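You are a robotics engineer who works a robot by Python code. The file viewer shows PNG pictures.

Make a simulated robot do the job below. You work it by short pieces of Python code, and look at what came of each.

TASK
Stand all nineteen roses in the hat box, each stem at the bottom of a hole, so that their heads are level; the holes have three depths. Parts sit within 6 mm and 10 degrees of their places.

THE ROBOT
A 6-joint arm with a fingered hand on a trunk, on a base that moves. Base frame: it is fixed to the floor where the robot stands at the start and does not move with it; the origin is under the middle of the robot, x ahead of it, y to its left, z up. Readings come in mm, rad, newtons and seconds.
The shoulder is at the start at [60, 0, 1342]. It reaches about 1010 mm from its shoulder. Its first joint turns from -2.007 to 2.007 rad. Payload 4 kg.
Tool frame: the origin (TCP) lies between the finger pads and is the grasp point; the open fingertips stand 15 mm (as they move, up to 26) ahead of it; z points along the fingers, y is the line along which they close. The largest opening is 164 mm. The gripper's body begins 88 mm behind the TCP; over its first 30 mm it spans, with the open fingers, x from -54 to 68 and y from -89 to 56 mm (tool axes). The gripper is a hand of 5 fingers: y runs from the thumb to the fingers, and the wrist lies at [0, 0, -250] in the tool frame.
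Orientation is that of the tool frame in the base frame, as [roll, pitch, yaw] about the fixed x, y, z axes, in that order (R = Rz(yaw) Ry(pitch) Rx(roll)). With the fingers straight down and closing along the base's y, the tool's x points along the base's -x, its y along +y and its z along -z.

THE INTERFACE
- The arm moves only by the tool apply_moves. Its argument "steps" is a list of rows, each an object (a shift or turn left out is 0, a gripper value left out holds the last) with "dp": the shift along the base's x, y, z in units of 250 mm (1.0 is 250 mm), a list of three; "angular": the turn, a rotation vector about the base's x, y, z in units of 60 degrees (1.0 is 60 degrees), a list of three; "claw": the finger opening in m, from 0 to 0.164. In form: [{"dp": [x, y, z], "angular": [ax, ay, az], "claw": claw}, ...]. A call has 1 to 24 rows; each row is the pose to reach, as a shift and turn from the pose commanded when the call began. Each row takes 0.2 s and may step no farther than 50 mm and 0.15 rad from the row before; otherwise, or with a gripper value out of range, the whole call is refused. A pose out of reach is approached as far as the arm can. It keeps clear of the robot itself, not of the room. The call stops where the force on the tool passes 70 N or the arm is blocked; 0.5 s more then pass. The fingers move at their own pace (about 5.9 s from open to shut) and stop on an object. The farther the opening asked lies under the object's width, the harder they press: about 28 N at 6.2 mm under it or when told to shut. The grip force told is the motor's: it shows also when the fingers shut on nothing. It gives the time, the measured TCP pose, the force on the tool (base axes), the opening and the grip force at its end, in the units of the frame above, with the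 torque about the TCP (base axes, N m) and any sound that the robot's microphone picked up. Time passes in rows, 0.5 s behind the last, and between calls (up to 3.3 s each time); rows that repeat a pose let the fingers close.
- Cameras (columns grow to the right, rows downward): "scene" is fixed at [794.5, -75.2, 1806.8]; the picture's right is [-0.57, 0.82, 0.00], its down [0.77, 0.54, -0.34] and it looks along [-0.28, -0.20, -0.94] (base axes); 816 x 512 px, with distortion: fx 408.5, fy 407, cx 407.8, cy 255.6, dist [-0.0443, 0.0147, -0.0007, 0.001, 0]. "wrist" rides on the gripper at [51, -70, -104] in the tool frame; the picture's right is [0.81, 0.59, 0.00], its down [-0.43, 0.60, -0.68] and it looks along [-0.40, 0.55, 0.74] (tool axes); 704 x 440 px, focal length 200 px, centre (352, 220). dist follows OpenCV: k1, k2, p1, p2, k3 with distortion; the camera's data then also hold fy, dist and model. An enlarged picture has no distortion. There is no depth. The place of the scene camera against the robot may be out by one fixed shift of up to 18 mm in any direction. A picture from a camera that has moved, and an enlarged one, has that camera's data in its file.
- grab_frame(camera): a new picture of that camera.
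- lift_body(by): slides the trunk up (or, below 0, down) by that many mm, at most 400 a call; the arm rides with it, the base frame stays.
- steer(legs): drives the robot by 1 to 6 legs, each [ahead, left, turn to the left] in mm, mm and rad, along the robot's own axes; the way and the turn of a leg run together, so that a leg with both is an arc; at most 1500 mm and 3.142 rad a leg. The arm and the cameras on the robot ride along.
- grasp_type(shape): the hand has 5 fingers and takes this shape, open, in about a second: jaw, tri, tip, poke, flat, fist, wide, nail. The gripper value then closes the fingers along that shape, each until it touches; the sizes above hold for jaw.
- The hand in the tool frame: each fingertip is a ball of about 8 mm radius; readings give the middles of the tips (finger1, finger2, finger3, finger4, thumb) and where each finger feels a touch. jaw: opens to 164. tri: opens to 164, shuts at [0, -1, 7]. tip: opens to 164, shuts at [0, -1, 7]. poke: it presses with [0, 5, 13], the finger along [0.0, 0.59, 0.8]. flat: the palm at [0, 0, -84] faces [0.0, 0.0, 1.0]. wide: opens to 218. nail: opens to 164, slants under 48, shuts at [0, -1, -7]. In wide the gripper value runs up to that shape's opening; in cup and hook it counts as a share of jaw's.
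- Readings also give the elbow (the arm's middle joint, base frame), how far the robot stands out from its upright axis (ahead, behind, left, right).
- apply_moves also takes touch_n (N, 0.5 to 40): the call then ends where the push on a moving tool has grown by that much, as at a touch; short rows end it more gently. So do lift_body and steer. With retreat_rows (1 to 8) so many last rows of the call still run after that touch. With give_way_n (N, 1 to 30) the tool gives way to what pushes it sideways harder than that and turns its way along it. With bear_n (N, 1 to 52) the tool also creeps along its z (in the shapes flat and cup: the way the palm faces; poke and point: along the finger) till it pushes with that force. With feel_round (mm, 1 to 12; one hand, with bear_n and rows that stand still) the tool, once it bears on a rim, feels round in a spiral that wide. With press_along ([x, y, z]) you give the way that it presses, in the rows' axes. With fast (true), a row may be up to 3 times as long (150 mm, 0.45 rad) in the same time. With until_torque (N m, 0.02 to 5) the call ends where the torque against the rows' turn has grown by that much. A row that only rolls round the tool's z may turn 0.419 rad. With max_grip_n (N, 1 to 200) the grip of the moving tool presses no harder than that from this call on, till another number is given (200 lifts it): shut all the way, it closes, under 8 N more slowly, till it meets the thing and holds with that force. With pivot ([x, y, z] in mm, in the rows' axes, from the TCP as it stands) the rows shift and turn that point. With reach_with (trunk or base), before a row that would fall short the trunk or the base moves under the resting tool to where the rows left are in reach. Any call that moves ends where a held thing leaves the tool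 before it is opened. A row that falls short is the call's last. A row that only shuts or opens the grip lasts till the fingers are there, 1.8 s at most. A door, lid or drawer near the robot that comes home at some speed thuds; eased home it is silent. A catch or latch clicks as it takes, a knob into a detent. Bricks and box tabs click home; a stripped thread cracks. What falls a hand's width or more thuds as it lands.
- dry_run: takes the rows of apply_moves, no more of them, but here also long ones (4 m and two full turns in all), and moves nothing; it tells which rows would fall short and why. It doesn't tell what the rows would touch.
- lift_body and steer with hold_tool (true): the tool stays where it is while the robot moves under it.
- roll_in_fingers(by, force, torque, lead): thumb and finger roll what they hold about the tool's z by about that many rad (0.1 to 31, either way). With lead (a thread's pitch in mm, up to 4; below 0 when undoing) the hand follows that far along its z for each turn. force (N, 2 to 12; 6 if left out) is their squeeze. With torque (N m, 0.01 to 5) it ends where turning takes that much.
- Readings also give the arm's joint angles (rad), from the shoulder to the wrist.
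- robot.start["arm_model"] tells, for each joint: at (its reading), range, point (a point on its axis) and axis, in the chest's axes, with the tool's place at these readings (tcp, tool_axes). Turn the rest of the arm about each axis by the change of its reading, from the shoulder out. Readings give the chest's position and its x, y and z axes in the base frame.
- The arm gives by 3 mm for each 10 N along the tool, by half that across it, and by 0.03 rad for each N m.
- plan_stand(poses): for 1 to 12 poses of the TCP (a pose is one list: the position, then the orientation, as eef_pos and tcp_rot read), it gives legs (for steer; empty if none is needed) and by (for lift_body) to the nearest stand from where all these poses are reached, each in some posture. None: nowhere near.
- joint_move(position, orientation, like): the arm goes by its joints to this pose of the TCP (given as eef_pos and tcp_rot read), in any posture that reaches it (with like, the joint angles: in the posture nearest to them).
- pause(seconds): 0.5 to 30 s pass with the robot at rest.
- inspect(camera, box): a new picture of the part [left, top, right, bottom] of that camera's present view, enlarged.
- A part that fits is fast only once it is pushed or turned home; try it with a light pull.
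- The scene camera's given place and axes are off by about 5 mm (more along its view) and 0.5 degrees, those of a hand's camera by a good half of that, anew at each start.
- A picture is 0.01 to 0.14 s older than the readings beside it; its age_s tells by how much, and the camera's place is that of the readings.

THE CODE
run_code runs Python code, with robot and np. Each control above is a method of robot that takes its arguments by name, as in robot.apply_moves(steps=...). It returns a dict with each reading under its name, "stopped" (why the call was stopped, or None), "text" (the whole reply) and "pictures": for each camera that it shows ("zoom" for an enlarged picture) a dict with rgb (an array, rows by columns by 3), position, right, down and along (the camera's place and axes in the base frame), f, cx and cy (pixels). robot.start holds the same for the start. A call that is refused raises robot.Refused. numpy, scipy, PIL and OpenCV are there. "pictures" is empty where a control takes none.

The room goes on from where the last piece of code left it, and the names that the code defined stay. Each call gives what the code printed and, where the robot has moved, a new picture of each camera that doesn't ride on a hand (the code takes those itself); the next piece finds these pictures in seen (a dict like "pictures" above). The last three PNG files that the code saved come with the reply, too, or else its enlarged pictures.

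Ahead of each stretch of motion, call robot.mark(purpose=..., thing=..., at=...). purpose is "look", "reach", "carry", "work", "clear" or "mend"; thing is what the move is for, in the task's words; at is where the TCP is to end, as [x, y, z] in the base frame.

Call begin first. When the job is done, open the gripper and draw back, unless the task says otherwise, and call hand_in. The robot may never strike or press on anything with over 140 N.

Request:
begin()

```text
The code runs in /workdir/runs/start0.
time_s: 0.0
eef_pos: [130.5, -444.0, 1061.9]
tcp_rot: [3.14, 0.001, -3.141]
ft_force: [0.0, 0.2, -0.9]
wrist_torque: [-0.02, 0.01, 0.02]
finger_gap: 163.8
gripper_force: 0.1
shape: jaw
fingertips: [[84.5, -27.7, 6.9], [53.3, 72.5, 6.7], [-52.8, 72.8, 7.3], [-86.0, -28.3, 7.2], [0.8, -90.6, 7.2]]
joint angles: [1.414, 0.494, 0.0, 2.091, 0.0, 0.559, -2.985]
elbow: [92.6, -197.2, 1636.0]
trunk travel left (down, up): [-870.0, 120.0]
robot x, y, heading: [2.2, 1.1, 0.002]
stands out: [308.0, 308.0, 308.0, 543.0]
chest position: [-0.2, -1.2, 1342.4]
chest axes: [[1.0, 0.0, 0.0], [0.0, 1.0, 0.0009], [0.0, -0.0009, 1.0]]
at 0 s; pictures: scene
```

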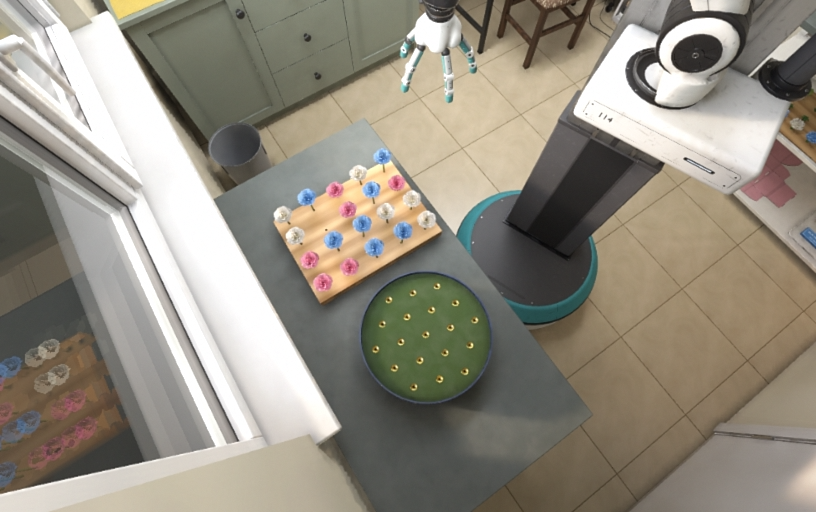

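```python
import os, json
from PIL import Image
print(os.getcwd())
print(robot.start.keys())
print({k:v for k,v in robot.start.items() if k not in('pictures','text')})
print({k:v for k,v in robot.start['pictures']['scene'].items() if k!='rgb'})
z1=robot.inspect(camera='scene',box=[255,135,465,315]); print(z1['text'])
z2=robot.inspect(camera='scene',box=[345,260,510,415])
for z in (z1,z2):
    p=z['pictures']['zoom']; print(p['rgb'].shape,{k:v for k,v in p.items() if k!='rgb'})
w0=robot.grab_frame(camera='wrist'); p=w0['pictures']['wrist']; print({k:v for k,v in p.items() if k!='rgb'})
Image.fromarray(z1['pictures']['zoom']['rgb']).save('a.png')
Image.fromarray(z2['pictures']['zoom']['rgb']).save('b.png')
Image.fromarray(p['rgb']).save('c.png')
```

```text
/workdir/runs/start0
dict_keys(['stopped', 'text', 'time_s', 'eef_pos', 'tcp_rot', 'ft_force', 'wrist_torque', 'finger_gap', 'gripper_force', 'shape', 'fingertips', 'joint angles', 'elbow', 'trunk travel left (down, up)', 'robot x, y, heading', 'stands out', 'chest position', 'chest axes', 'pictures', 'arm_model'])
{'stopped': None, 'time_s': 0.0, 'eef_pos': [130.5, -444.0, 1061.9], 'tcp_rot': [3.14, 0.001, -3.141], 'ft_force': [0.0, 0.2, -0.9], 'wrist_torque': [-0.02, 0.01, 0.02], 'finger_gap': 163.8, 'gripper_force': 0.1, 'shape': 'jaw', 'fingertips': [[84.5, -27.7, 6.9], [53.3, 72.5, 6.7], [-52.8, 72.8, 7.3], [-86.0, -28.3, 7.2], [0.8, -90.6, 7.2]], 'joint angles': [1.414, 0.494, 0.0, 2.091, 0.0, 0.559, -2.985], 'elbow': [92.6, -197.2, 1636.0], 'trunk travel left (down, up)': [-870.0, 120.0], 'robot x, y, heading': [2.2, 1.1, 0.002], 'stands out': [308.0, 308.0, 308.0, 543.0], 'chest position': [-0.2, -1.2, 1342.4], 'chest axes': [[1.0, 0.0, 0.0], [0.0, 1.0, 0.0009], [0.0, -0.0009, 1.0]], 'arm_model': {'at': [1.41319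, 0.4934, 0.0, 2.09038, 0.0, 0.55763, -2.98381], 'range': [[-1.95477, 1.95477], [-0.31416, 2.70526], [0.0, 0.0], [0.03491, 2.56563], [-2.86234, 2.86234], [-1.41372, 1.41372], [-3.00197, 3.00197]], 'point': [[60.1, 1.1, -99.7], [60.1, 1.2, 0.3], [67.9, -48.2, 93.6], [91.7, -197.4, 292.7], [107.6, -297.8, 203.7], [130.5, -441.6, -29.4], [130.5, -441.7, -99.4]], 'axis': [[0.0, -0.0009, -1.0], [0.9876, 0.157, -0.0002], [0.0, 0.0, 0.0], [0.9876, 0.157, -0.0002], [0.083, -0.5234, -0.848], [0.9876, 0.1571, -0.0002], [-0.0001, -0.0009, -1.0]], 'slides': [False, False, False, False, False, False, False], 'tcp': [130.4, -441.9, -279.4], 'tool_axes': [[-1.0, 0.0, 0.0001], [0.0, 1.0, -0.0009], [-0.0001, -0.0009, -1.0]]}}
{'position': array([ 794.5,  -75.2, 1806.8]), 'right': array([-0.5746,  0.8185,  0.    ]), 'down': array([ 0.7687,  0.5396, -0.3435]), 'along': array([-0.2811, -0.1974, -0.9392]), 'f': 408.5, 'cx': 407.8, 'cy': 255.6, 'fy': 407.0, 'dist': array([-0.0443,  0.0147, -0.0007,  0.001 ,  0.    ]), 'model': 'radial', 'age_s': 0.111}
2.80 times; it has an f, cx and cy of its own
(510, 816, 3) {'position': array([ 794.5,  -75.2, 1806.8]), 'right': array([-0.5746,  0.8185,  0.    ]), 'down': array([ 0.7687,  0.5396, -0.3435]), 'along': array([-0.2811, -0.1974, -0.9392]), 'f': 1142.4, 'cx': 543.6, 'cy': 341.7, 'age_s': 0.111}
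(510, 816, 3) {'position': array([ 794.5,  -75.2, 1806.8]), 'right': array([-0.5746,  0.8185,  0.    ]), 'down': array([ 0.7687,  0.5396, -0.3435]), 'along': array([-0.2811, -0.1974, -0.9392]), 'f': 1326.0, 'cx': 343.7, 'cy': -14.5, 'age_s': 0.111}
{'position': array([  79.2, -514.4, 1165.8]), 'right': array([-0.8096,  0.587 ,  0.0009]), 'down': array([0.4321, 0.595 , 0.6777]), 'along': array([ 0.3973,  0.5491, -0.7353]), 'f': 200.2, 'cx': 352.0, 'cy': 220.0, 'age_s': 0.104}
at 0 s; pictures: a.png, b.png, c.png
```

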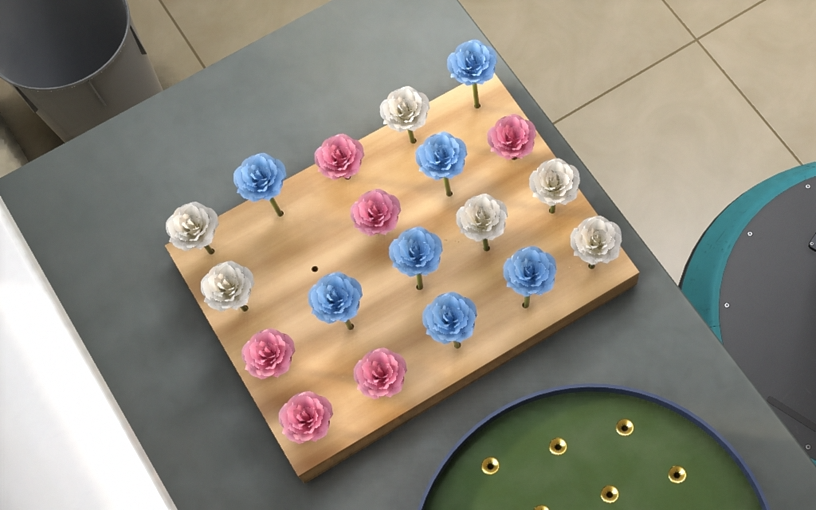

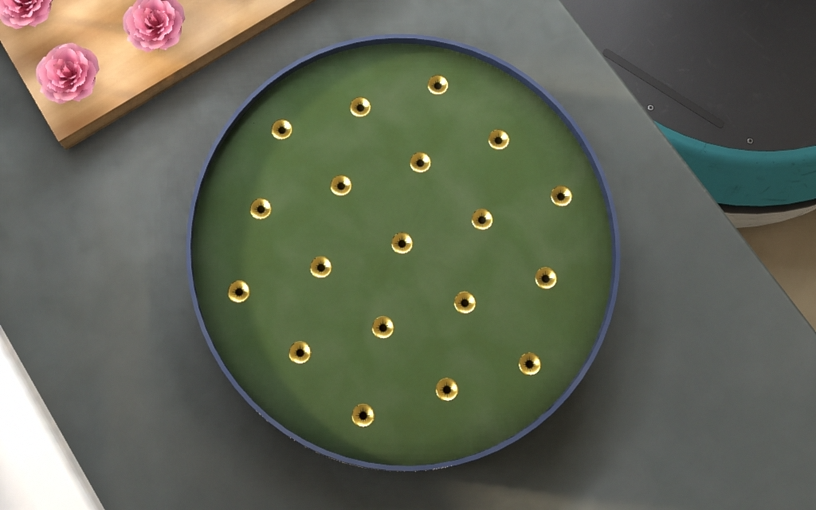

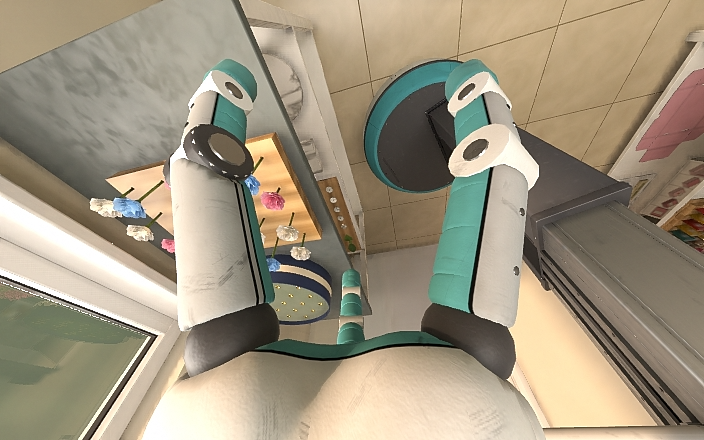

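```python
def sv(r,name):
    p=r['pictures']; p=p.get('zoom') or list(p.values())[0]
    Image.fromarray(p['rgb']).save(name); return p
za=sv(robot.inspect(camera='scene',box=[385,305,465,365]),'a.png')
zb=sv(robot.inspect(camera='scene',box=[350,140,450,250]),'b.png')
zc=sv(robot.inspect(camera='wrist',box=[220,140,360,340]),'c.png')
for p in (za,zb,zc): print({k:v for k,v in p.items() if k!='rgb'})
```

```text
{'position': array([ 794.5,  -75.2, 1806.8]), 'right': array([-0.5746,  0.8185,  0.    ]), 'down': array([ 0.7687,  0.5396, -0.3435]), 'along': array([-0.2811, -0.1974, -0.9392]), 'f': 3435.2, 'cx': 262.9, 'cy': -417.7, 'age_s': 0.111}
{'position': array([ 794.5,  -75.2, 1806.8]), 'right': array([-0.5746,  0.8185,  0.    ]), 'down': array([ 0.7687,  0.5396, -0.3435]), 'along': array([-0.2811, -0.1974, -0.9392]), 'f': 1878.7, 'cx': 444.2, 'cy': 535.7, 'age_s': 0.111}
{'position': array([  79.2, -514.4, 1165.8]), 'right': array([-0.8096,  0.587 ,  0.0009]), 'down': array([0.4321, 0.595 , 0.6777]), 'along': array([ 0.3973,  0.5491, -0.7353]), 'f': 440.4, 'cx': 488.4, 'cy': 176.0, 'age_s': 0.104}
at 0 s; pictures: a.png, b.png, c.png
```

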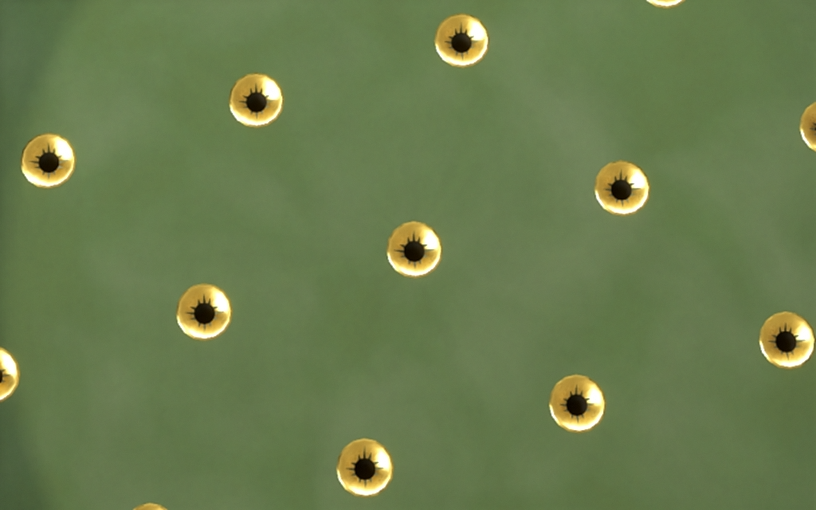

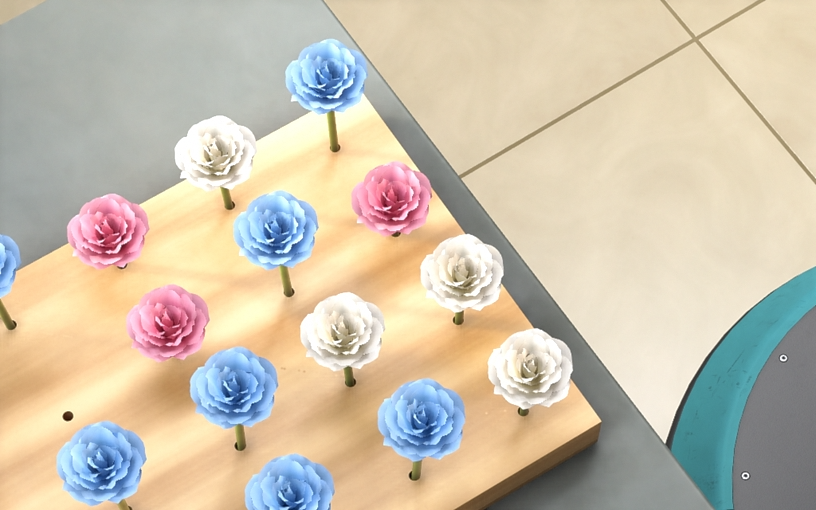

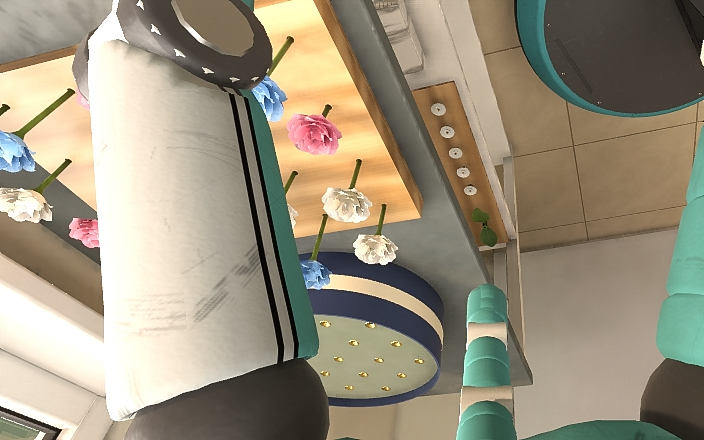

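```python
wa=sv(robot.inspect(camera='wrist',box=[225,170,345,245]),'a.png')
wb=sv(robot.inspect(camera='wrist',box=[240,250,360,325]),'b.png')
wc=sv(robot.inspect(camera='wrist',box=[75,160,215,260]),'c.png')
for p in (wa,wb,wc): print({k:v for k,v in p.items() if k!='rgb'})
```

```text
{'position': array([  79.2, -514.4, 1165.8]), 'right': array([-0.8096,  0.587 ,  0.0009]), 'down': array([0.4321, 0.595 , 0.6777]), 'along': array([ 0.3973,  0.5491, -0.7353]), 'f': 1174.5, 'cx': 745.1, 'cy': 293.3, 'age_s': 0.104}
{'position': array([  79.2, -514.4, 1165.8]), 'right': array([-0.8096,  0.587 ,  0.0009]), 'down': array([0.4321, 0.595 , 0.6777]), 'along': array([ 0.3973,  0.5491, -0.7353]), 'f': 1174.5, 'cx': 657.1, 'cy': -176.0, 'age_s': 0.104}
{'position': array([  79.2, -514.4, 1165.8]), 'right': array([-0.8096,  0.587 ,  0.0009]), 'down': array([0.4321, 0.595 , 0.6777]), 'along': array([ 0.3973,  0.5491, -0.7353]), 'f': 880.9, 'cx': 1262.8, 'cy': 264.0, 'age_s': 0.104}
at 0 s; pictures: a.png, b.png, c.png
```

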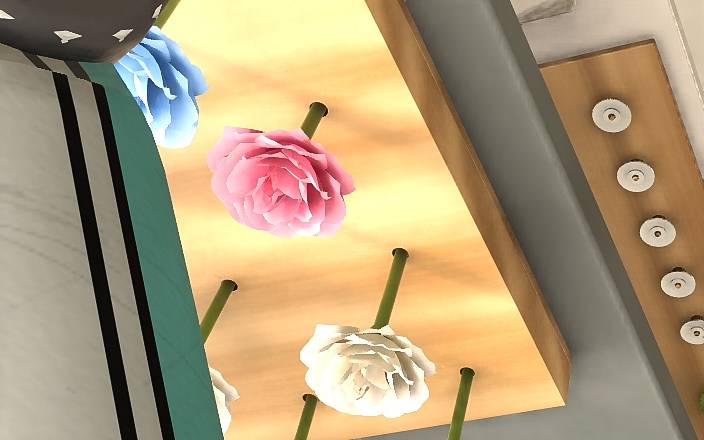

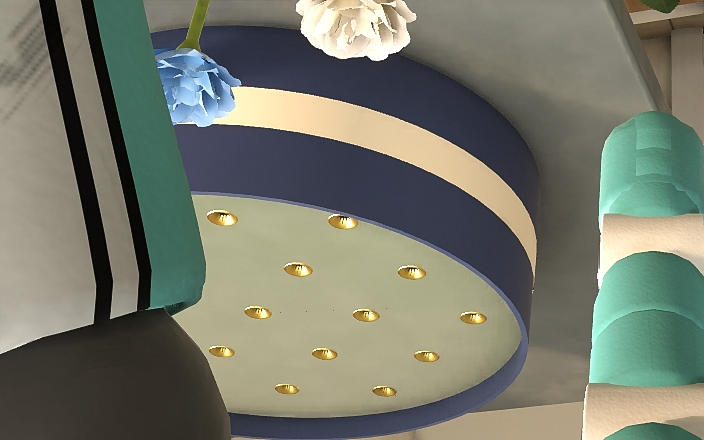

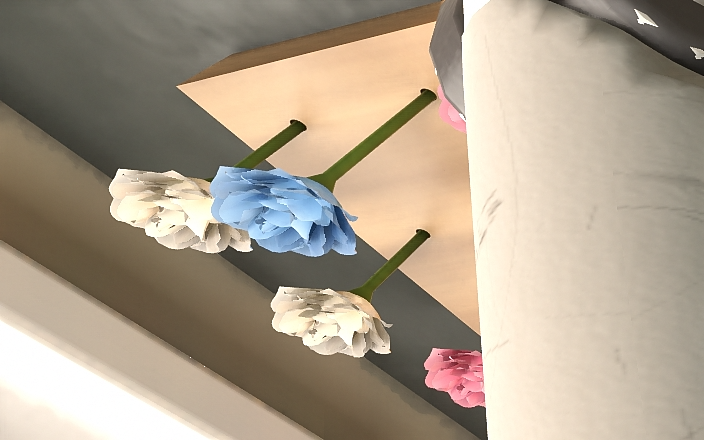

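```python
import cv2
from scipy.spatial.transform import Rotation as Rot
np.set_printoptions(precision=2,suppress=True,linewidth=160)
def ray(p,uv):
    u,v=uv
    if 'dist' in p:
        K=np.array([[p['f'],0,p['cx']],[0,p['fy'],p['cy']],[0,0,1]])
        x,y=cv2.undistortPoints(np.array([[[u,v]]],float),K,np.array(p['dist']))[0,0]
    else: x,y=(u-p['cx'])/p['f'],(v-p['cy'])/p['f']
    d=np.array(p['along'])+x*np.array(p['right'])+y*np.array(p['down'])
    return np.array(p['position'],float),d/np.linalg.norm(d)
def proj(p,X):
    d=np.array(X,float)-p['position']; z=d@p['along']
    return np.stack([p['cx']+p['f']*(d@p['right'])/z,p['cy']+p['f']*(d@p['down'])/z],-1)
def tri(obs):
    A=np.zeros((3,3));b=np.zeros(3);rs=[ray(p,uv) for p,uv in obs]
    for o,d in rs:
        M=np.eye(3)-np.outer(d,d);A+=M;b+=M@o
    X=np.linalg.solve(A,b)
    return X,[round(float(np.linalg.norm(np.cross(X-o,d))),1) for o,d in rs]
def onz(p,uv,z):
    o,d=ray(p,uv);return o+d*(z-o[2])/d[2]
Z1=z1['pictures']['zoom'];Z2=z2['pictures']['zoom']
print('pink base',tri([(zb,(397,233)),(wa,(318,108))]))
print('white base',tri([(zb,(459,320)),(wa,(400,253))]))
print('white2 base',tri([(zb,(523.5,411)),(wa,(467,372))]))
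print('white3 base',tri([(zb,(350,382)),(wa,(229,285))]))
print('blue base',tri([(zb,(414,476)),(wa,(309,398))]))
print('corner top',tri([(zb,(601,423)),(wa,(565,405))]))
print('corner bot',tri([(zb,(598,440)),(wa,(571,358))]))
print('far corner',tri([(Z1,(165,245)),(wc,(177,86))]))
print('far white',tri([(Z1,(211,251)),(wc,(298,125))]))
print('far blue',tri([(Z1,(280,214)),(wc,(428,94))]))
print('far white2',tri([(Z1,(245,309)),(wc,(423,233))]))
print('pink head',tri([(zb,(392,197)),(wa,(278,185))]))
print('white head',tri([(zb,(462,270)),(wa,(366,372))]))
print('far blue head',tri([(Z1,(259,176)),(wc,(280,212))]))
print('far white head',tri([(Z1,(227,284)),(wc,(328,323))]))
def goldblobs(p,amin=40):
    im=p['rgb'].astype(int)
    m=((im[...,0]>im[...,1]+0)&(im[...,0]>im[...,2]+40)|(im.min(-1)>225)).astype(np.uint8)
    m=cv2.morphologyEx(m,cv2.MORPH_CLOSE,np.ones((3,3),np.uint8))
    cs,_=cv2.findContours(m,cv2.RETR_EXTERNAL,cv2.CHAIN_APPROX_NONE)
    out=[]
    for c in cs:
        h=cv2.convexHull(c)
        if cv2.contourArea(h)>amin and len(h)>5:
            e=cv2.fitEllipse(h); out.append((*e[0],*e[1]))
    return np.array(out)
g=goldblobs(Z2); g=g[(g[:,2]>16)&(g[:,3]<30)]; print(len(g)); print(g)
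for z in (860,880,900): print(z,np.array([onz(Z2,a[:2],z) for a in g]).mean(0))
```

```text
pink base (array([ 349.38, -415.66,  804.87]), [5.7, 5.7])
white base (array([ 375.9 , -351.03,  806.88]), [6.1, 6.1])
white2 base (array([ 402.61, -286.58,  808.28]), [6.2, 6.2])
white3 base (array([ 446.17, -380.08,  806.74]), [5.8, 5.8])
blue base (array([ 472.89, -315.34,  807.7 ]), [5.6, 5.6])
corner top (array([ 382.37, -245.51,  808.29]), [6.7, 6.7])
corner bot (array([ 381.41, -246.28,  780.03]), [6.2, 6.2])
far corner (array([ 622.83, -638.98,  804.16]), [2.5, 2.5])
far white (array([ 602.14, -597.7 ,  804.76]), [3.0, 3.0])
far blue (array([ 533.08, -568.66,  803.79]), [3.5, 3.5])
far white2 (array([ 629.21, -532.03,  805.1 ]), [3.0, 3.0])
pink head (array([ 351.58, -416.1 ,  849.66]), [5.9, 5.9])
white head (array([ 376.08, -349.17,  871.22]), [6.3, 6.3])
far blue head (array([ 536.85, -567.31,  888.59]), [2.7, 2.7])
far white head (array([ 630.99, -531.14,  870.46]), [2.4, 2.4])
19
[[362.64 414.87  23.42  23.55]
 [446.54 388.87  22.9   23.47]
 [529.47 363.23  22.39  22.71]
 [299.56 351.94  22.45  23.21]
 [382.66 326.91  22.19  22.77]
 [464.57 301.98  22.14  22.71]
 [238.43 291.15  22.06  23.13]
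 [545.58 277.47  21.88  22.26]
 [320.7  266.62  21.81  21.96]
 [401.77 242.56  21.45  21.86]
 [481.62 218.77  21.25  21.72]
 [260.35 208.26  21.04  21.62]
 [560.93 195.42  20.8   21.54]
 [340.79 184.86  20.75  21.47]
 [420.05 161.9   20.43  20.91]
 [498.46 138.96  20.08  20.99]
 [281.4  128.88  20.18  21.12]
 [360.09 106.45  19.56  20.84]
 [437.5   84.34  19.67  20.41]]
860 [ 646.51 -128.84  860.  ]
880 [ 649.64 -127.71  880.  ]
900 [ 652.76 -126.57  900.  ]
at 0 s; pictures: none, as the robot has not moved
```

```python
wpts=np.array([(222,218),(343,221),(298,269),(412,272),(258,312),(366,315),(473,318),(221,351),(324,353),(426,356),(287,388.5),(385,391)])
for z in (840,850,860,870,880):
    P=np.array([onz(Z2,a[:2],z) for a in g]); Q=np.array([onz(wb,a,z) for a in wpts])
    print(z); print(Q[:,:2].T)
    print(np.linalg.norm(P[9]-P[[4,5,8,10,13,14]],axis=1).mean(), np.linalg.norm(Q[4]-Q[6])/2,np.linalg.norm(Q[0]-Q[8])/3)
print(np.array([onz(Z2,a[:2],860) for a in g])[:,:2].T)
print(robot.start['text'])
print([m for m in dir(robot) if not m.startswith('_')])
```

```text
840
[[ 619.01  568.01  629.37  578.55  690.54  640.15  589.85  752.46  701.2   651.2   762.89  712.27]
 [-173.89 -132.78 -109.49  -67.99  -86.11  -44.41   -2.73  -62.85  -21.81   20.18    2.37   44.38]]
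61.1225525444136 65.3622327412148 57.62164719029665
850
[[ 602.44  553.01  612.49  563.22  671.77  622.93  574.18  731.8   682.1   633.65  741.91  692.84]
 [-184.34 -144.5  -121.92  -81.7   -99.25  -58.83  -18.44  -76.71  -36.93    3.78  -13.49   27.23]]
60.49033747879079 63.35602547475641 55.853026957322506
860
[[ 585.87  538.    595.6   547.9   653.01  605.72  558.51  711.13  663.01  616.09  720.92  673.41]
 [-194.79 -156.21 -134.35  -95.4  -112.4   -73.26  -34.14  -90.57  -52.05  -12.63  -29.35   10.08]]
59.858122413168 61.34981820829803 54.08440672434842
870
[[ 569.3   523.    578.71  532.57  634.25  588.5   542.83  690.47  643.92  598.53  699.94  653.98]
 [-205.24 -167.92 -146.78 -109.1  -125.54  -87.68  -49.85 -104.43  -67.17  -29.04  -45.21   -7.07]]
59.22590734754516 59.34361094183958 52.31578649137432
880
[[ 552.73  508.    561.82  517.24  615.48  571.28  527.16  669.8   624.83  580.98  678.95  634.55]
 [-215.69 -179.64 -159.21 -122.8  -138.69 -102.11  -65.55 -118.29  -82.29  -45.45  -61.08  -24.22]]
58.59369228192236 57.33740367538118 50.5471662584002
[[ 758.09  711.2   664.29  749.14  702.31  655.42  740.3   608.54  693.31  646.48  599.73  684.48  552.9   637.54  590.78  543.82  628.69  581.75  534.99]
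 [ -85.1   -47.78  -10.4  -144.35 -106.91  -69.64 -203.5   -32.26 -166.14 -128.81  -91.62 -225.45  -54.13 -188.02 -150.65 -113.33 -247.34 -209.89 -172.63]]
time_s: 0.0
eef_pos: [130.5, -444.0, 1061.9]
tcp_rot: [3.14, 0.001, -3.141]
ft_force: [0.0, 0.2, -0.9]
wrist_torque: [-0.02, 0.01, 0.02]
finger_gap: 163.8
gripper_force: 0.1
shape: jaw
fingertips: [[84.5, -27.7, 6.9], [53.3, 72.5, 6.7], [-52.8, 72.8, 7.3], [-86.0, -28.3, 7.2], [0.8, -90.6, 7.2]]
joint angles: [1.414, 0.494, 0.0, 2.091, 0.0, 0.559, -2.985]
elbow: [92.6, -197.2, 1636.0]
trunk travel left (down, up): [-870.0, 120.0]
robot x, y, heading: [2.2, 1.1, 0.002]
stands out: [308.0, 308.0, 308.0, 543.0]
chest position: [-0.2, -1.2, 1342.4]
chest axes: [[1.0, 0.0, 0.0], [0.0, 1.0, 0.0009], [0.0, -0.0009, 1.0]]
['Refused', 'start']
at 0 s; pictures: none, as the robot has not moved
```

```python
S0=robot.start['pictures']['scene']
def proj_scene(X):
    d=np.array(X,float)-S0['position']; c=np.array([d@S0['right'],d@S0['down'],d@S0['along']])
    K=np.array([[S0['f'],0,S0['cx']],[0,S0['fy'],S0['cy']],[0,0,1]])
    return cv2.projectPoints(c[None],np.zeros(3),np.zeros(3),K,np.array(S0['dist']))[0][0,0]
tiles=[];holeZ=[]
for a in g:
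    X=onz(Z2,a[:2],858);u,v=proj_scene(X)
    r=robot.inspect(camera='scene',box=[int(u-16),int(v-10),int(u+16),int(v+10)]);p=r['pictures']['zoom'];holeZ.append(p)
    uu,vv=proj(p,X);h=int(p['f']*9/950)
    t=p['rgb'][int(vv-h):int(vv+h),int(uu-h):int(uu+h)]
    t=cv2.resize(t,(200,200),interpolation=cv2.INTER_CUBIC)
    print(X,t[85:115,85:115].mean((0,1)))
    tiles.append((255*(t/255.)**0.45).astype(np.uint8))
print(r['text'])
tiles.append(np.zeros_like(tiles[0]))
Image.fromarray(np.vstack([np.hstack(tiles[i*5:i*5+5]) for i in range(4)])).save('a.png')
```

```text
[758.01 -85.12 858.  ] [8.52 4.32 0.31]
[711.02 -47.72 858.  ] [9.45 4.88 0.68]
[664.01 -10.26 858.  ] [12.62  7.91  2.21]
[ 749.04 -144.5   858.  ] [12.99  7.91  1.43]
[ 702.11 -106.98  858.  ] [13.69  8.28  1.59]
[655.12 -69.63 858.  ] [16.56 11.63  3.82]
[ 740.19 -203.77  858.  ] [16.75 12.18  3.55]
[608.15 -32.17 858.  ] [19.33 14.64  6.59]
[ 693.09 -166.33  858.  ] [19.44 13.98  3.69]
[ 646.16 -128.92  858.  ] [20.77 15.81  5.9 ]
[599.32 -91.66 858.  ] [21.57 16.92  7.26]
[ 684.24 -225.76  858.  ] [24.79 19.91  7.33]
[552.39 -54.08 858.  ] [25.75 21.61 11.58]
[ 637.21 -188.26  858.  ] [25.78 21.18  8.59]
[ 590.35 -150.81  858.  ] [26.23 21.35  9.29]
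[ 543.29 -113.41  858.  ] [31.75 27.87 15.46]
[ 628.34 -247.7   858.  ] [30.89 26.56 12.88]
[ 581.3  -210.17  858.  ] [32.73 28.35 14.78]
[ 534.44 -172.84  858.  ] [36.76 32.68 18.76]
15.20 times; it has an f, cx and cy of its own
at 0 s; pictures: a.png
```

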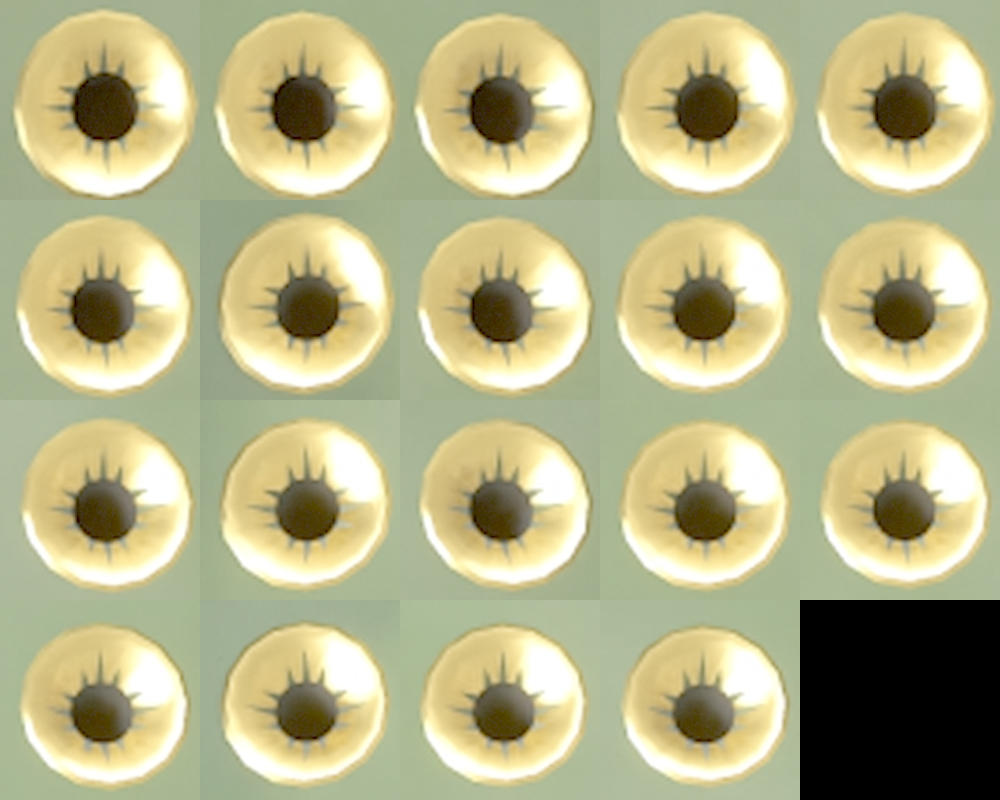

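```python
from scipy.optimize import least_squares
# rack holes seen in Z1: (col i along long side from the robot's edge, row j from the far row to the box)
rk={(0,0):(477,106),(1,0):(413,141),(3,0):(280,214),(4,0):(211,251),(1,1):(449,194),(3,1):(314.7,268.7),(4,1):(245,309),(0,2):(552,211),(1,2):(487,248),(2,2):(419.5,287),(3,2):(351,327),(0,3):(591,266),(1,3):(525.5,305),(2,3):(457,345)}
for z in (790,795,800):
    A=np.array([[1,i,j] for i,j in rk]);P=np.array([onz(Z1,uv,z) for uv in rk.values()])
    c=np.linalg.lstsq(A,P[:,:2],rcond=None)[0];print(z,c.ravel(),np.linalg.norm(c[1:],axis=1),np.abs(A@c-P[:,:2]).max())
for p,uv in [(wa,(318,108)),(wa,(400,253)),(wa,(467,372)),(wa,(229,285)),(wc,(298,125)),(wc,(428,94)),(wc,(423,233))]: print(onz(p,uv,805))
sh=np.array([-6.6,7.2,9])
print('table corners',[onz(S0,uv,768)+sh for uv in [(365,118),(592,414),(215,198)]])
heads={(0,0):('B',471,62),(1,0):('W',404.5,108),(2,0):('P',339,156),(3,0):('B',259,176.5),(4,0):('W',192,225),
(0,1):('P',511,136),(1,1):('B',441,155),(2,1):('P',375.5,212),(4,1):('W',227,285),
(0,2):('W',554.5,181.5),(1,2):('W',482,217),(2,2):('B',415.5,251),(3,2):('B',335,297),(4,2):('P',268.5,353),
(0,3):('W',595.5,240),(1,3):('B',530,270.5),(2,3):('B',450,317),(3,3):('P',380,373),(4,3):('P',306,416.5)}
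A=np.array([[1,i,j] for i,j in rk]);P=np.array([onz(Z1,uv,795) for uv in rk.values()]);c=np.linalg.lstsq(A,P[:,:2],rcond=None)[0]
for k,(col,u,v) in heads.items():
    b=np.array([1,*k])@c;o,d=ray(Z1,(u,v));t=(b-o[:2])@d[:2]/(d[:2]@d[:2]);X=o+t*d
    print(k,col,b+sh[:2],round(X[2]-795,1),X[:2]-b)
poses=[[x,y,z,3.14159,0,3.14159] for x,y in [(317,-475),(595,-590),(675,-395),(752,-78),(657,-3),(734,-196)] for z in (860,1050)]
print(robot.plan_stand(poses=poses))
```

```text
790 [ 318.84 -492.62   70.25  -28.9    26.85   65.59] [75.97 70.88] 0.6289061607021722
795 [ 321.18 -490.57   69.91  -28.76   26.72   65.27] [75.59 70.53] 0.625813585167748
800 [ 323.52 -488.51   69.56  -28.61   26.59   64.95] [75.22 70.18] 0.6227210096333238
[ 346.21 -410.87  805.  ]
[ 374.16 -345.03  805.  ]
[ 402.28 -279.14  805.  ]
[ 444.64 -374.58  805.  ]
[ 599.43 -594.71  805.  ]
[ 529.15 -565.18  805.  ]
[ 627.   -529.33  805.  ]
table corners [array([ 179.57, -657.83,  777.  ]), array([555.9 , 308.58, 777.  ]), array([ 651.78, -844.39,  777.  ])]
(0, 0) B [ 314.58 -483.37] 78.5 [ 0.94 -1.07]
(1, 0) W [ 384.49 -512.12] 62.7 [ 1.03 -0.93]
(2, 0) P [ 454.4  -540.88] 42.8 [ 0.97 -0.68]
(3, 0) B [ 524.3  -569.64] 78.7 [ 2.28 -1.18]
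(4, 0) W [ 594.21 -598.39] 60.3 [ 1.33 -0.48]
(0, 1) P [ 341.3  -418.09] 42.0 [ 1.03 -1.31]
(1, 1) B [ 411.21 -446.85] 77.7 [ 1.03 -1.02]
(2, 1) P [ 481.11 -475.61] 42.1 [ 1.04 -0.78]
(4, 1) W [ 620.93 -533.12] 59.6 [ 1.74 -0.62]
(0, 2) W [ 368.02 -352.82] 60.6 [-1.12  1.66]
(1, 2) W [ 437.93 -381.58] 68.7 [ 0.6  -0.66]
(2, 2) B [ 507.83 -410.34] 80.0 [-3.68  3.08]
(3, 2) B [ 577.74 -439.09] 75.9 [ 1.64 -0.92]
(4, 2) P [ 647.65 -467.85] 42.3 [ 1.26 -0.44]
(0, 3) W [ 394.74 -287.55] 59.2 [-0.67  1.21]
(1, 3) B [ 464.65 -316.31] 81.7 [-3.22  4.31]
(2, 3) B [ 534.55 -345.06] 73.8 [ 1.02 -0.92]
(3, 3) P [ 604.46 -373.82] 41.3 [ 1.58 -0.94]
(4, 3) P [ 674.37 -402.58] 42.2 [ 1.36 -0.45]
{'stopped': None, 'text': 'legs: [[0.0, -225.0, 0.0]]\nby: -100.0', 'legs': [[0.0, -225.0, 0.0]], 'by': -100.0, 'pictures': {}}
at 0 s; pictures: scene
```

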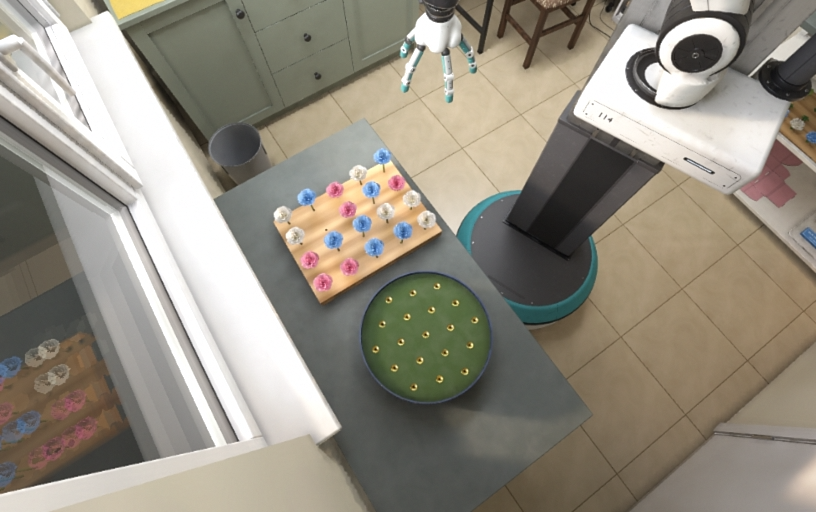

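```python
AM=robot.start['arm_model']
def fk(q):
    R=np.eye(3);t=np.zeros(3)
    for i in range(7):
        ax=np.array(AM['axis'][i]);
        if not ax.any(): continue
        Ri=Rot.from_rotvec(ax/np.linalg.norm(ax)*(q[i]-AM['at'][i])).as_matrix();p=np.array(AM['point'][i])
        t=t+R@(p-Ri@p);R=R@Ri
    return R@np.array(AM['tcp'])+t,R@np.array(AM['tool_axes']).T
idx=[0,1,3,4,5,6];rg=np.array(AM['range'])[idx]
def Rtool(psi): return Rot.from_euler('z',psi,degrees=True).as_matrix()@np.diag([-1.,1,-1])
def ik(X,R,chest):
    def f(x):
        q=np.zeros(7);q[idx]=x;p,Rr=fk(q)
        return np.r_[p+chest-X,300*Rot.from_matrix(Rr@R.T).as_rotvec()]
    x0=np.array([.4,.9,1.3,0,.9,-1.5]);s=least_squares(f,x0,bounds=(rg[:,0],rg[:,1]))
    return s.x,np.linalg.norm(s.fun)
for by,zc_ in [(-160,1342),(-175,1342),(-160,1310)]:
    print(by,zc_)
    for x,y,zs in [(317,-475,(880,1020)),(599,-594,(860,990)),(678,-398,(845,980)),(652,-464,(845,980)),(752,-78,(900,1030)),(657,-3,(900,1030)),(743,-137,(900,1030))]:
        for z in zs:
            q,e=ik(np.array([x,y,z]),Rtool(0),np.array([0,by,zc_]));print('  ',x,y,z,q,round(e,1))
```

```text
-160 1342
   317 -475 880 [ 0.89  0.93  2.06  0.    0.16 -2.46] 0.0
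   317 -475 1020 [ 0.89  0.53  2.2   0.    0.4  -2.46] 0.0
   599 -594 860 [ 0.68  1.48  0.77  0.    0.89 -2.25] 0.0
   599 -594 990 [ 0.68  1.18  1.01  0.    0.95 -2.25] 0.0
   678 -398 845 [ 0.37  1.41  0.96  0.    0.77 -1.94] 0.0
   678 -398 980 [ 0.37  1.1   1.18  0.    0.85 -1.94] 0.0
   652 -464 845 [ 0.48  1.42  0.94  0.    0.78 -2.05] 0.0
   652 -464 980 [ 0.48  1.11  1.17  0.    0.86 -2.05] 0.0
   752 -78 900 [-0.12  1.39  0.84  0.    0.91 -1.45] 0.0
   752 -78 1030 [-0.12  1.12  1.02  0.    1.01 -1.45] 0.0
   657 -3 900 [-0.26  1.16  1.32  0.    0.66 -1.32] 0.0
   657 -3 1030 [-0.26  0.89  1.45  0.    0.8  -1.32] 0.0
   743 -137 900 [-0.03  1.34  0.94  0.    0.86 -1.54] 0.0
   743 -137 1030 [-0.03  1.07  1.1   0.    0.97 -1.54] 0.0
-175 1342
   317 -475 880 [ 0.86  0.92  2.09  0.    0.13 -2.44] 0.0
   317 -475 1020 [ 0.86  0.52  2.24  0.    0.39 -2.44] 0.0
   599 -594 860 [ 0.66  1.44  0.85  0.    0.85 -2.23] 0.0
   599 -594 990 [ 0.66  1.15  1.07  0.    0.92 -2.23] 0.0
   678 -398 845 [ 0.35  1.4   1.    0.    0.75 -1.92] 0.0
   678 -398 980 [ 0.35  1.09  1.21  0.    0.84 -1.92] 0.0
   652 -464 845 [ 0.46  1.4   0.99  0.    0.75 -2.03] 0.0
   652 -464 980 [ 0.46  1.09  1.2   0.    0.84 -2.03] 0.0
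   752 -78 900 [-0.14  1.4   0.83  0.    0.92 -1.43] 0.0
   752 -78 1030 [-0.14  1.12  1.    0.    1.01 -1.43] 0.0
   657 -3 900 [-0.28  1.17  1.3   0.    0.67 -1.29] 0.0
   657 -3 1030 [-0.28  0.9   1.43  0.    0.81 -1.29] 0.0
   743 -137 900 [-0.05  1.34  0.94  0.    0.86 -1.52] 0.0
   743 -137 1030 [-0.05  1.07  1.1   0.    0.97 -1.52] 0.0
-160 1310
   317 -475 880 [ 0.89  0.84  2.1   0.    0.2  -2.46] 0.0
   317 -475 1020 [ 0.89  0.45  2.22  0.    0.48 -2.46] 0.0
   599 -594 860 [ 0.68  1.39  0.86  0.    0.89 -2.25] 0.0
   599 -594 990 [ 0.68  1.12  1.04  0.    0.99 -2.25] 0.0
   678 -398 845 [ 0.37  1.33  1.04  0.    0.78 -1.94] 0.0
   678 -398 980 [ 0.37  1.04  1.21  0.    0.89 -1.94] 0.0
   652 -464 845 [ 0.48  1.34  1.01  0.    0.79 -2.05] 0.0
   652 -464 980 [ 0.48  1.05  1.19  0.    0.9  -2.05] 0.0
   752 -78 900 [-0.12  1.31  0.91  0.    0.92 -1.45] 0.0
   752 -78 1030 [-0.12  1.06  1.03  0.    1.05 -1.45] 0.0
   657 -3 900 [-0.26  1.09  1.36  0.    0.69 -1.32] 0.0
   657 -3 1030 [-0.26  0.84  1.46  0.    0.85 -1.32] 0.0
   743 -137 900 [-0.03  1.27  1.    0.    0.87 -1.54] 0.0
   743 -137 1030 [-0.03  1.02  1.12  0.    1.01 -1.54] 0.0
at 0 s; pictures: none, as the robot has not moved
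```

```python
wd=sv(robot.inspect(camera='wrist',box=[200,0,600,250]),'a.png')
W0=w0['pictures']['wrist']
n=np.array([.932,-.363,0])
for uv in [(312,30),(340,110),(355,175),(366,245)]:
    X=onz(W0,uv,0);print(uv,X,X@n)
```

```text
(312, 30) [ 205.17 -626.75    0.  ] 418.73322488514924
(340, 110) [ 298.54 -317.6     0.  ] 393.5271967923322
(355, 175) [457.52  42.69   0.  ] 410.9101679442857
(366, 245) [786.34 676.2    0.  ] 487.41282130605947
at 0 s; pictures: a.png
```

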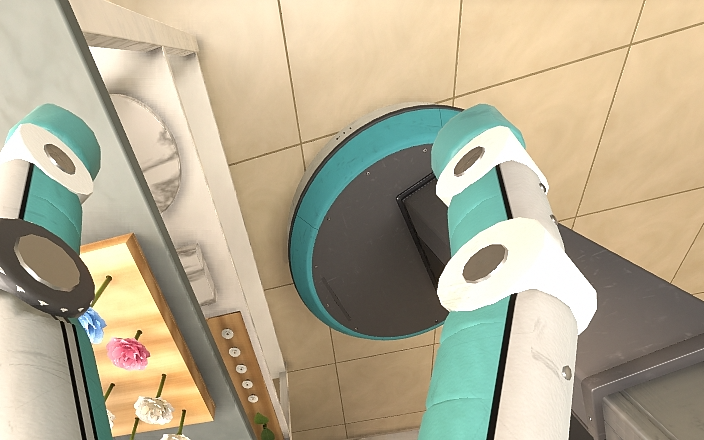

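```python
robot.mark(purpose='reach',thing='roses in the rack',at=[120,-604,1062])
r=robot.steer(legs=[[-10,-160,0]]);print(r['text'])
r=robot.grasp_type(shape='tip');print(r['text'])
W1=sv(robot.grab_frame(camera='wrist'),'a.png')
sv(robot.inspect(camera='scene',box=[290,0,490,125]),'b.png');
```

```text
time_s: 2.0
eef_pos: [119.6, -605.0, 1060.9]
tcp_rot: [3.138, 0.001, -3.141]
ft_force: [-0.9, -0.4, -0.9]
wrist_torque: [-0.02, 0.0, 0.03]
finger_gap: 163.8
gripper_force: 0.1
shape: jaw
fingertips: [[84.5, -27.7, 6.9], [53.3, 72.5, 6.7], [-52.8, 72.8, 7.3], [-86.0, -28.3, 7.2], [0.8, -90.6, 7.2]]
joint angles: [1.414, 0.496, 0.0, 2.089, 0.0, 0.559, -2.985]
elbow: [82.3, -361.6, 1629.8]
trunk travel left (down, up): [-870.0, 120.0]
robot x, y, heading: [-9.8, -158.1, -0.002]
stands out: [308.0, 314.0, 308.0, 543.0]
chest position: [-11.4, -161.4, 1341.1]
chest axes: [[1.0, 0.0, 0.0], [0.0, 1.0, 0.0013], [0.0, -0.0013, 1.0]]
time_s: 2.9
eef_pos: [119.0, -603.3, 1060.6]
tcp_rot: [3.14, 0.001, -3.141]
ft_force: [-0.2, 0.8, 0.2]
wrist_torque: [0.0, 0.0, 0.01]
finger_gap: 163.8
gripper_force: 0.0
shape: tip
fingertips: [[108.7, -35.3, -7.5], [53.3, 72.5, 6.7], [-52.8, 72.8, 7.3], [-108.9, -35.5, -6.8], [0.8, -90.6, 7.2]]
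joint angles: [1.414, 0.494, 0.0, 2.089, 0.0, 0.559, -2.985]
elbow: [82.3, -361.6, 1629.8]
trunk travel left (down, up): [-870.0, 120.0]
robot x, y, heading: [-9.8, -158.0, -0.002]
stands out: [308.0, 314.0, 308.0, 543.0]
chest position: [-11.3, -160.9, 1341.1]
chest axes: [[1.0, 0.0, 0.0], [0.0, 1.0, 0.0009], [0.0, -0.0009, 1.0]]
at 3 s; pictures: scene, a.png, b.png
```

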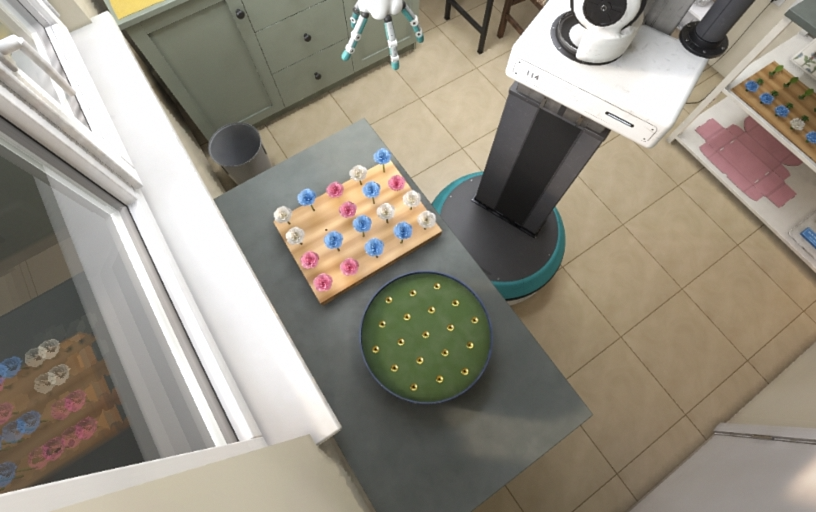

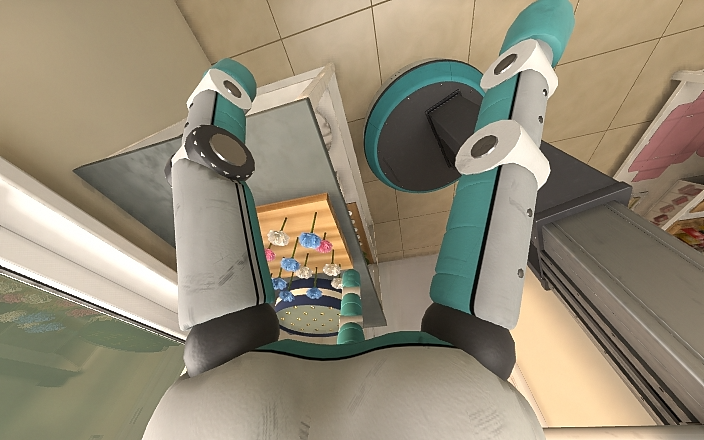

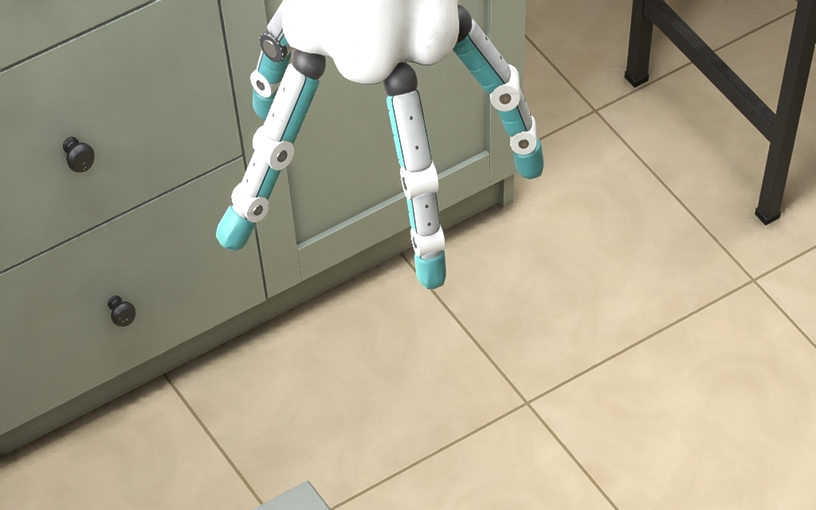

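```python
last=r
def Rof(r): return Rot.from_euler('xyz',r['tcp_rot']).as_matrix()
def brief(r,tag=''):
    extra={k:v for k,v in r.items() if k not in ('text','pictures','time_s','eef_pos','tcp_rot','ft_force','wrist_torque','finger_gap','gripper_force','shape','fingertips','joint angles','elbow','trunk travel left (down, up)','robot x, y, heading','stands out','chest position','chest axes') and v is not None}
    print(tag,'t',r['time_s'],'pos',r['eef_pos'],'rot',r['tcp_rot'],'F',r['ft_force'],'gap',r['finger_gap'],'grip',r['gripper_force'],extra)
def path_rows(p0,R0,pts,R1,claw=None,n=None,vmax=42,rad=25,rot_span=(0,1),claw_from=0):
    P=[np.array(p0,float)]+[np.array(p,float) for p in pts];D=[P[0]]
    for i in range(1,len(P)-1):
        a,b,c_=P[i-1],P[i],P[i+1];la,lc=np.linalg.norm(a-b),np.linalg.norm(c_-b)
        A_=b+(a-b)/max(la,1e-6)*min(rad,la*(1 if i==1 else .5));C_=b+(c_-b)/max(lc,1e-6)*min(rad,lc*(1 if i==len(P)-2 else .5))
        for t in np.linspace(0,1,12): D.append((1-t)**2*A_+2*t*(1-t)*b+t*t*C_)
    D.append(P[-1]);D=np.array(D);s=np.r_[0,np.cumsum(np.linalg.norm(np.diff(D,axis=0),axis=1))];L=s[-1]
    rv=Rot.from_matrix(R1@R0.T).as_rotvec() if R1 is not None else np.zeros(3)
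    if n is None: n=int(min(24,max(2,np.ceil(1.5*L/vmax),np.ceil(np.sqrt(L)/2),np.ceil(1.5*np.linalg.norm(rv)/(rot_span[1]-rot_span[0])/.14))))
    rows=[]
    for k in range(1,n+1):
        t=k/n;u=3*t*t-2*t**3
        p=np.array([np.interp(u*L,s,D[:,j]) for j in range(3)]);w=np.clip((u-rot_span[0])/(rot_span[1]-rot_span[0]),0,1)
        row={'dp':((p-P[0])/250).tolist(),'angular':(rv*w/np.radians(60)).tolist()}
        if claw is not None and u>=claw_from: row['claw']=claw/1000
        rows.append(row)
    return rows
cmdp=np.array(last['eef_pos']);cmdR=Rof(last)
def go(pts,R1=None,claw=None,tag='',kw={},hold=0,**k):
    global last,cmdp,cmdR
    rows=path_rows(cmdp,cmdR,pts,R1,claw,**k);rows+= [rows[-1]]*hold
    last=robot.apply_moves(steps=rows,**kw)
    if last['stopped']: cmdp=np.array(last['eef_pos']);cmdR=Rof(last) if R1 is not None else cmdR
    else:
        cmdp=np.array(pts[-1],float)
        if R1 is not None: cmdR=R1
    brief(last,tag);return last
views=[]
def wz(box,name=None):
    r=robot.inspect(camera='wrist',box=[int(b) for b in box]);p=r['pictures']['zoom'];p['tcp']=np.array(last['eef_pos']);p['R']=Rof(last)
    if name: Image.fromarray(p['rgb']).save(name)
    return p
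W1a=wz([250,200,370,275]);W1b=wz([250,270,370,345])
robot.mark(purpose='reach',thing='blue rose',at=[318,-477,950])
r=go([[318,-477,1010],[318,-477,950]],Rtool(-22.4),claw=66,n=16,rad=60);print(r['text'])
W2=sv(robot.grab_frame(camera='wrist'),'a.png')
Image.fromarray(np.vstack([W1a['rgb'],W1b['rgb']])).save('b.png')
S2=sv(robot.inspect(camera='scene',box=[300,60,480,190]),'c.png')
```

```text
t 7.1 pos [317.9, -476.8, 951.2] rot [-3.137, -0.002, 2.756] F [0.3, -0.2, 0.1] gap 66.8 grip 0.0 {"joints allow a turn about the tool's z of": [5.061, -0.873]}
time_s: 7.1
eef_pos: [317.9, -476.8, 951.2]
tcp_rot: [-3.137, -0.002, 2.756]
ft_force: [0.3, -0.2, 0.1]
wrist_torque: [0.05, -0.01, -0.03]
finger_gap: 66.8
gripper_force: 0.0
shape: tip
fingertips: [[111.5, -35.9, -8.9], [24.2, 32.8, 5.9], [-23.8, 33.1, 5.9], [-110.5, -35.9, -8.8], [-0.4, -40.9, 5.7]]
joint angles: [0.864, 0.73, 0.0, 2.131, -0.019, 0.281, -2.032]
elbow: [221.2, -365.0, 1578.8]
joints allow a turn about the tool's z of: [5.061, -0.873]
trunk travel left (down, up): [-870.0, 120.0]
robot x, y, heading: [-9.8, -158.0, -0.002]
stands out: [432.0, 313.0, 308.0, 405.0]
chest position: [-10.4, -161.0, 1340.6]
chest axes: [[1.0, 0.0, -0.0009], [0.0, 1.0, 0.0006], [0.0009, -0.0006, 1.0]]
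at 7 s; pictures: scene, a.png, b.png, c.png
```

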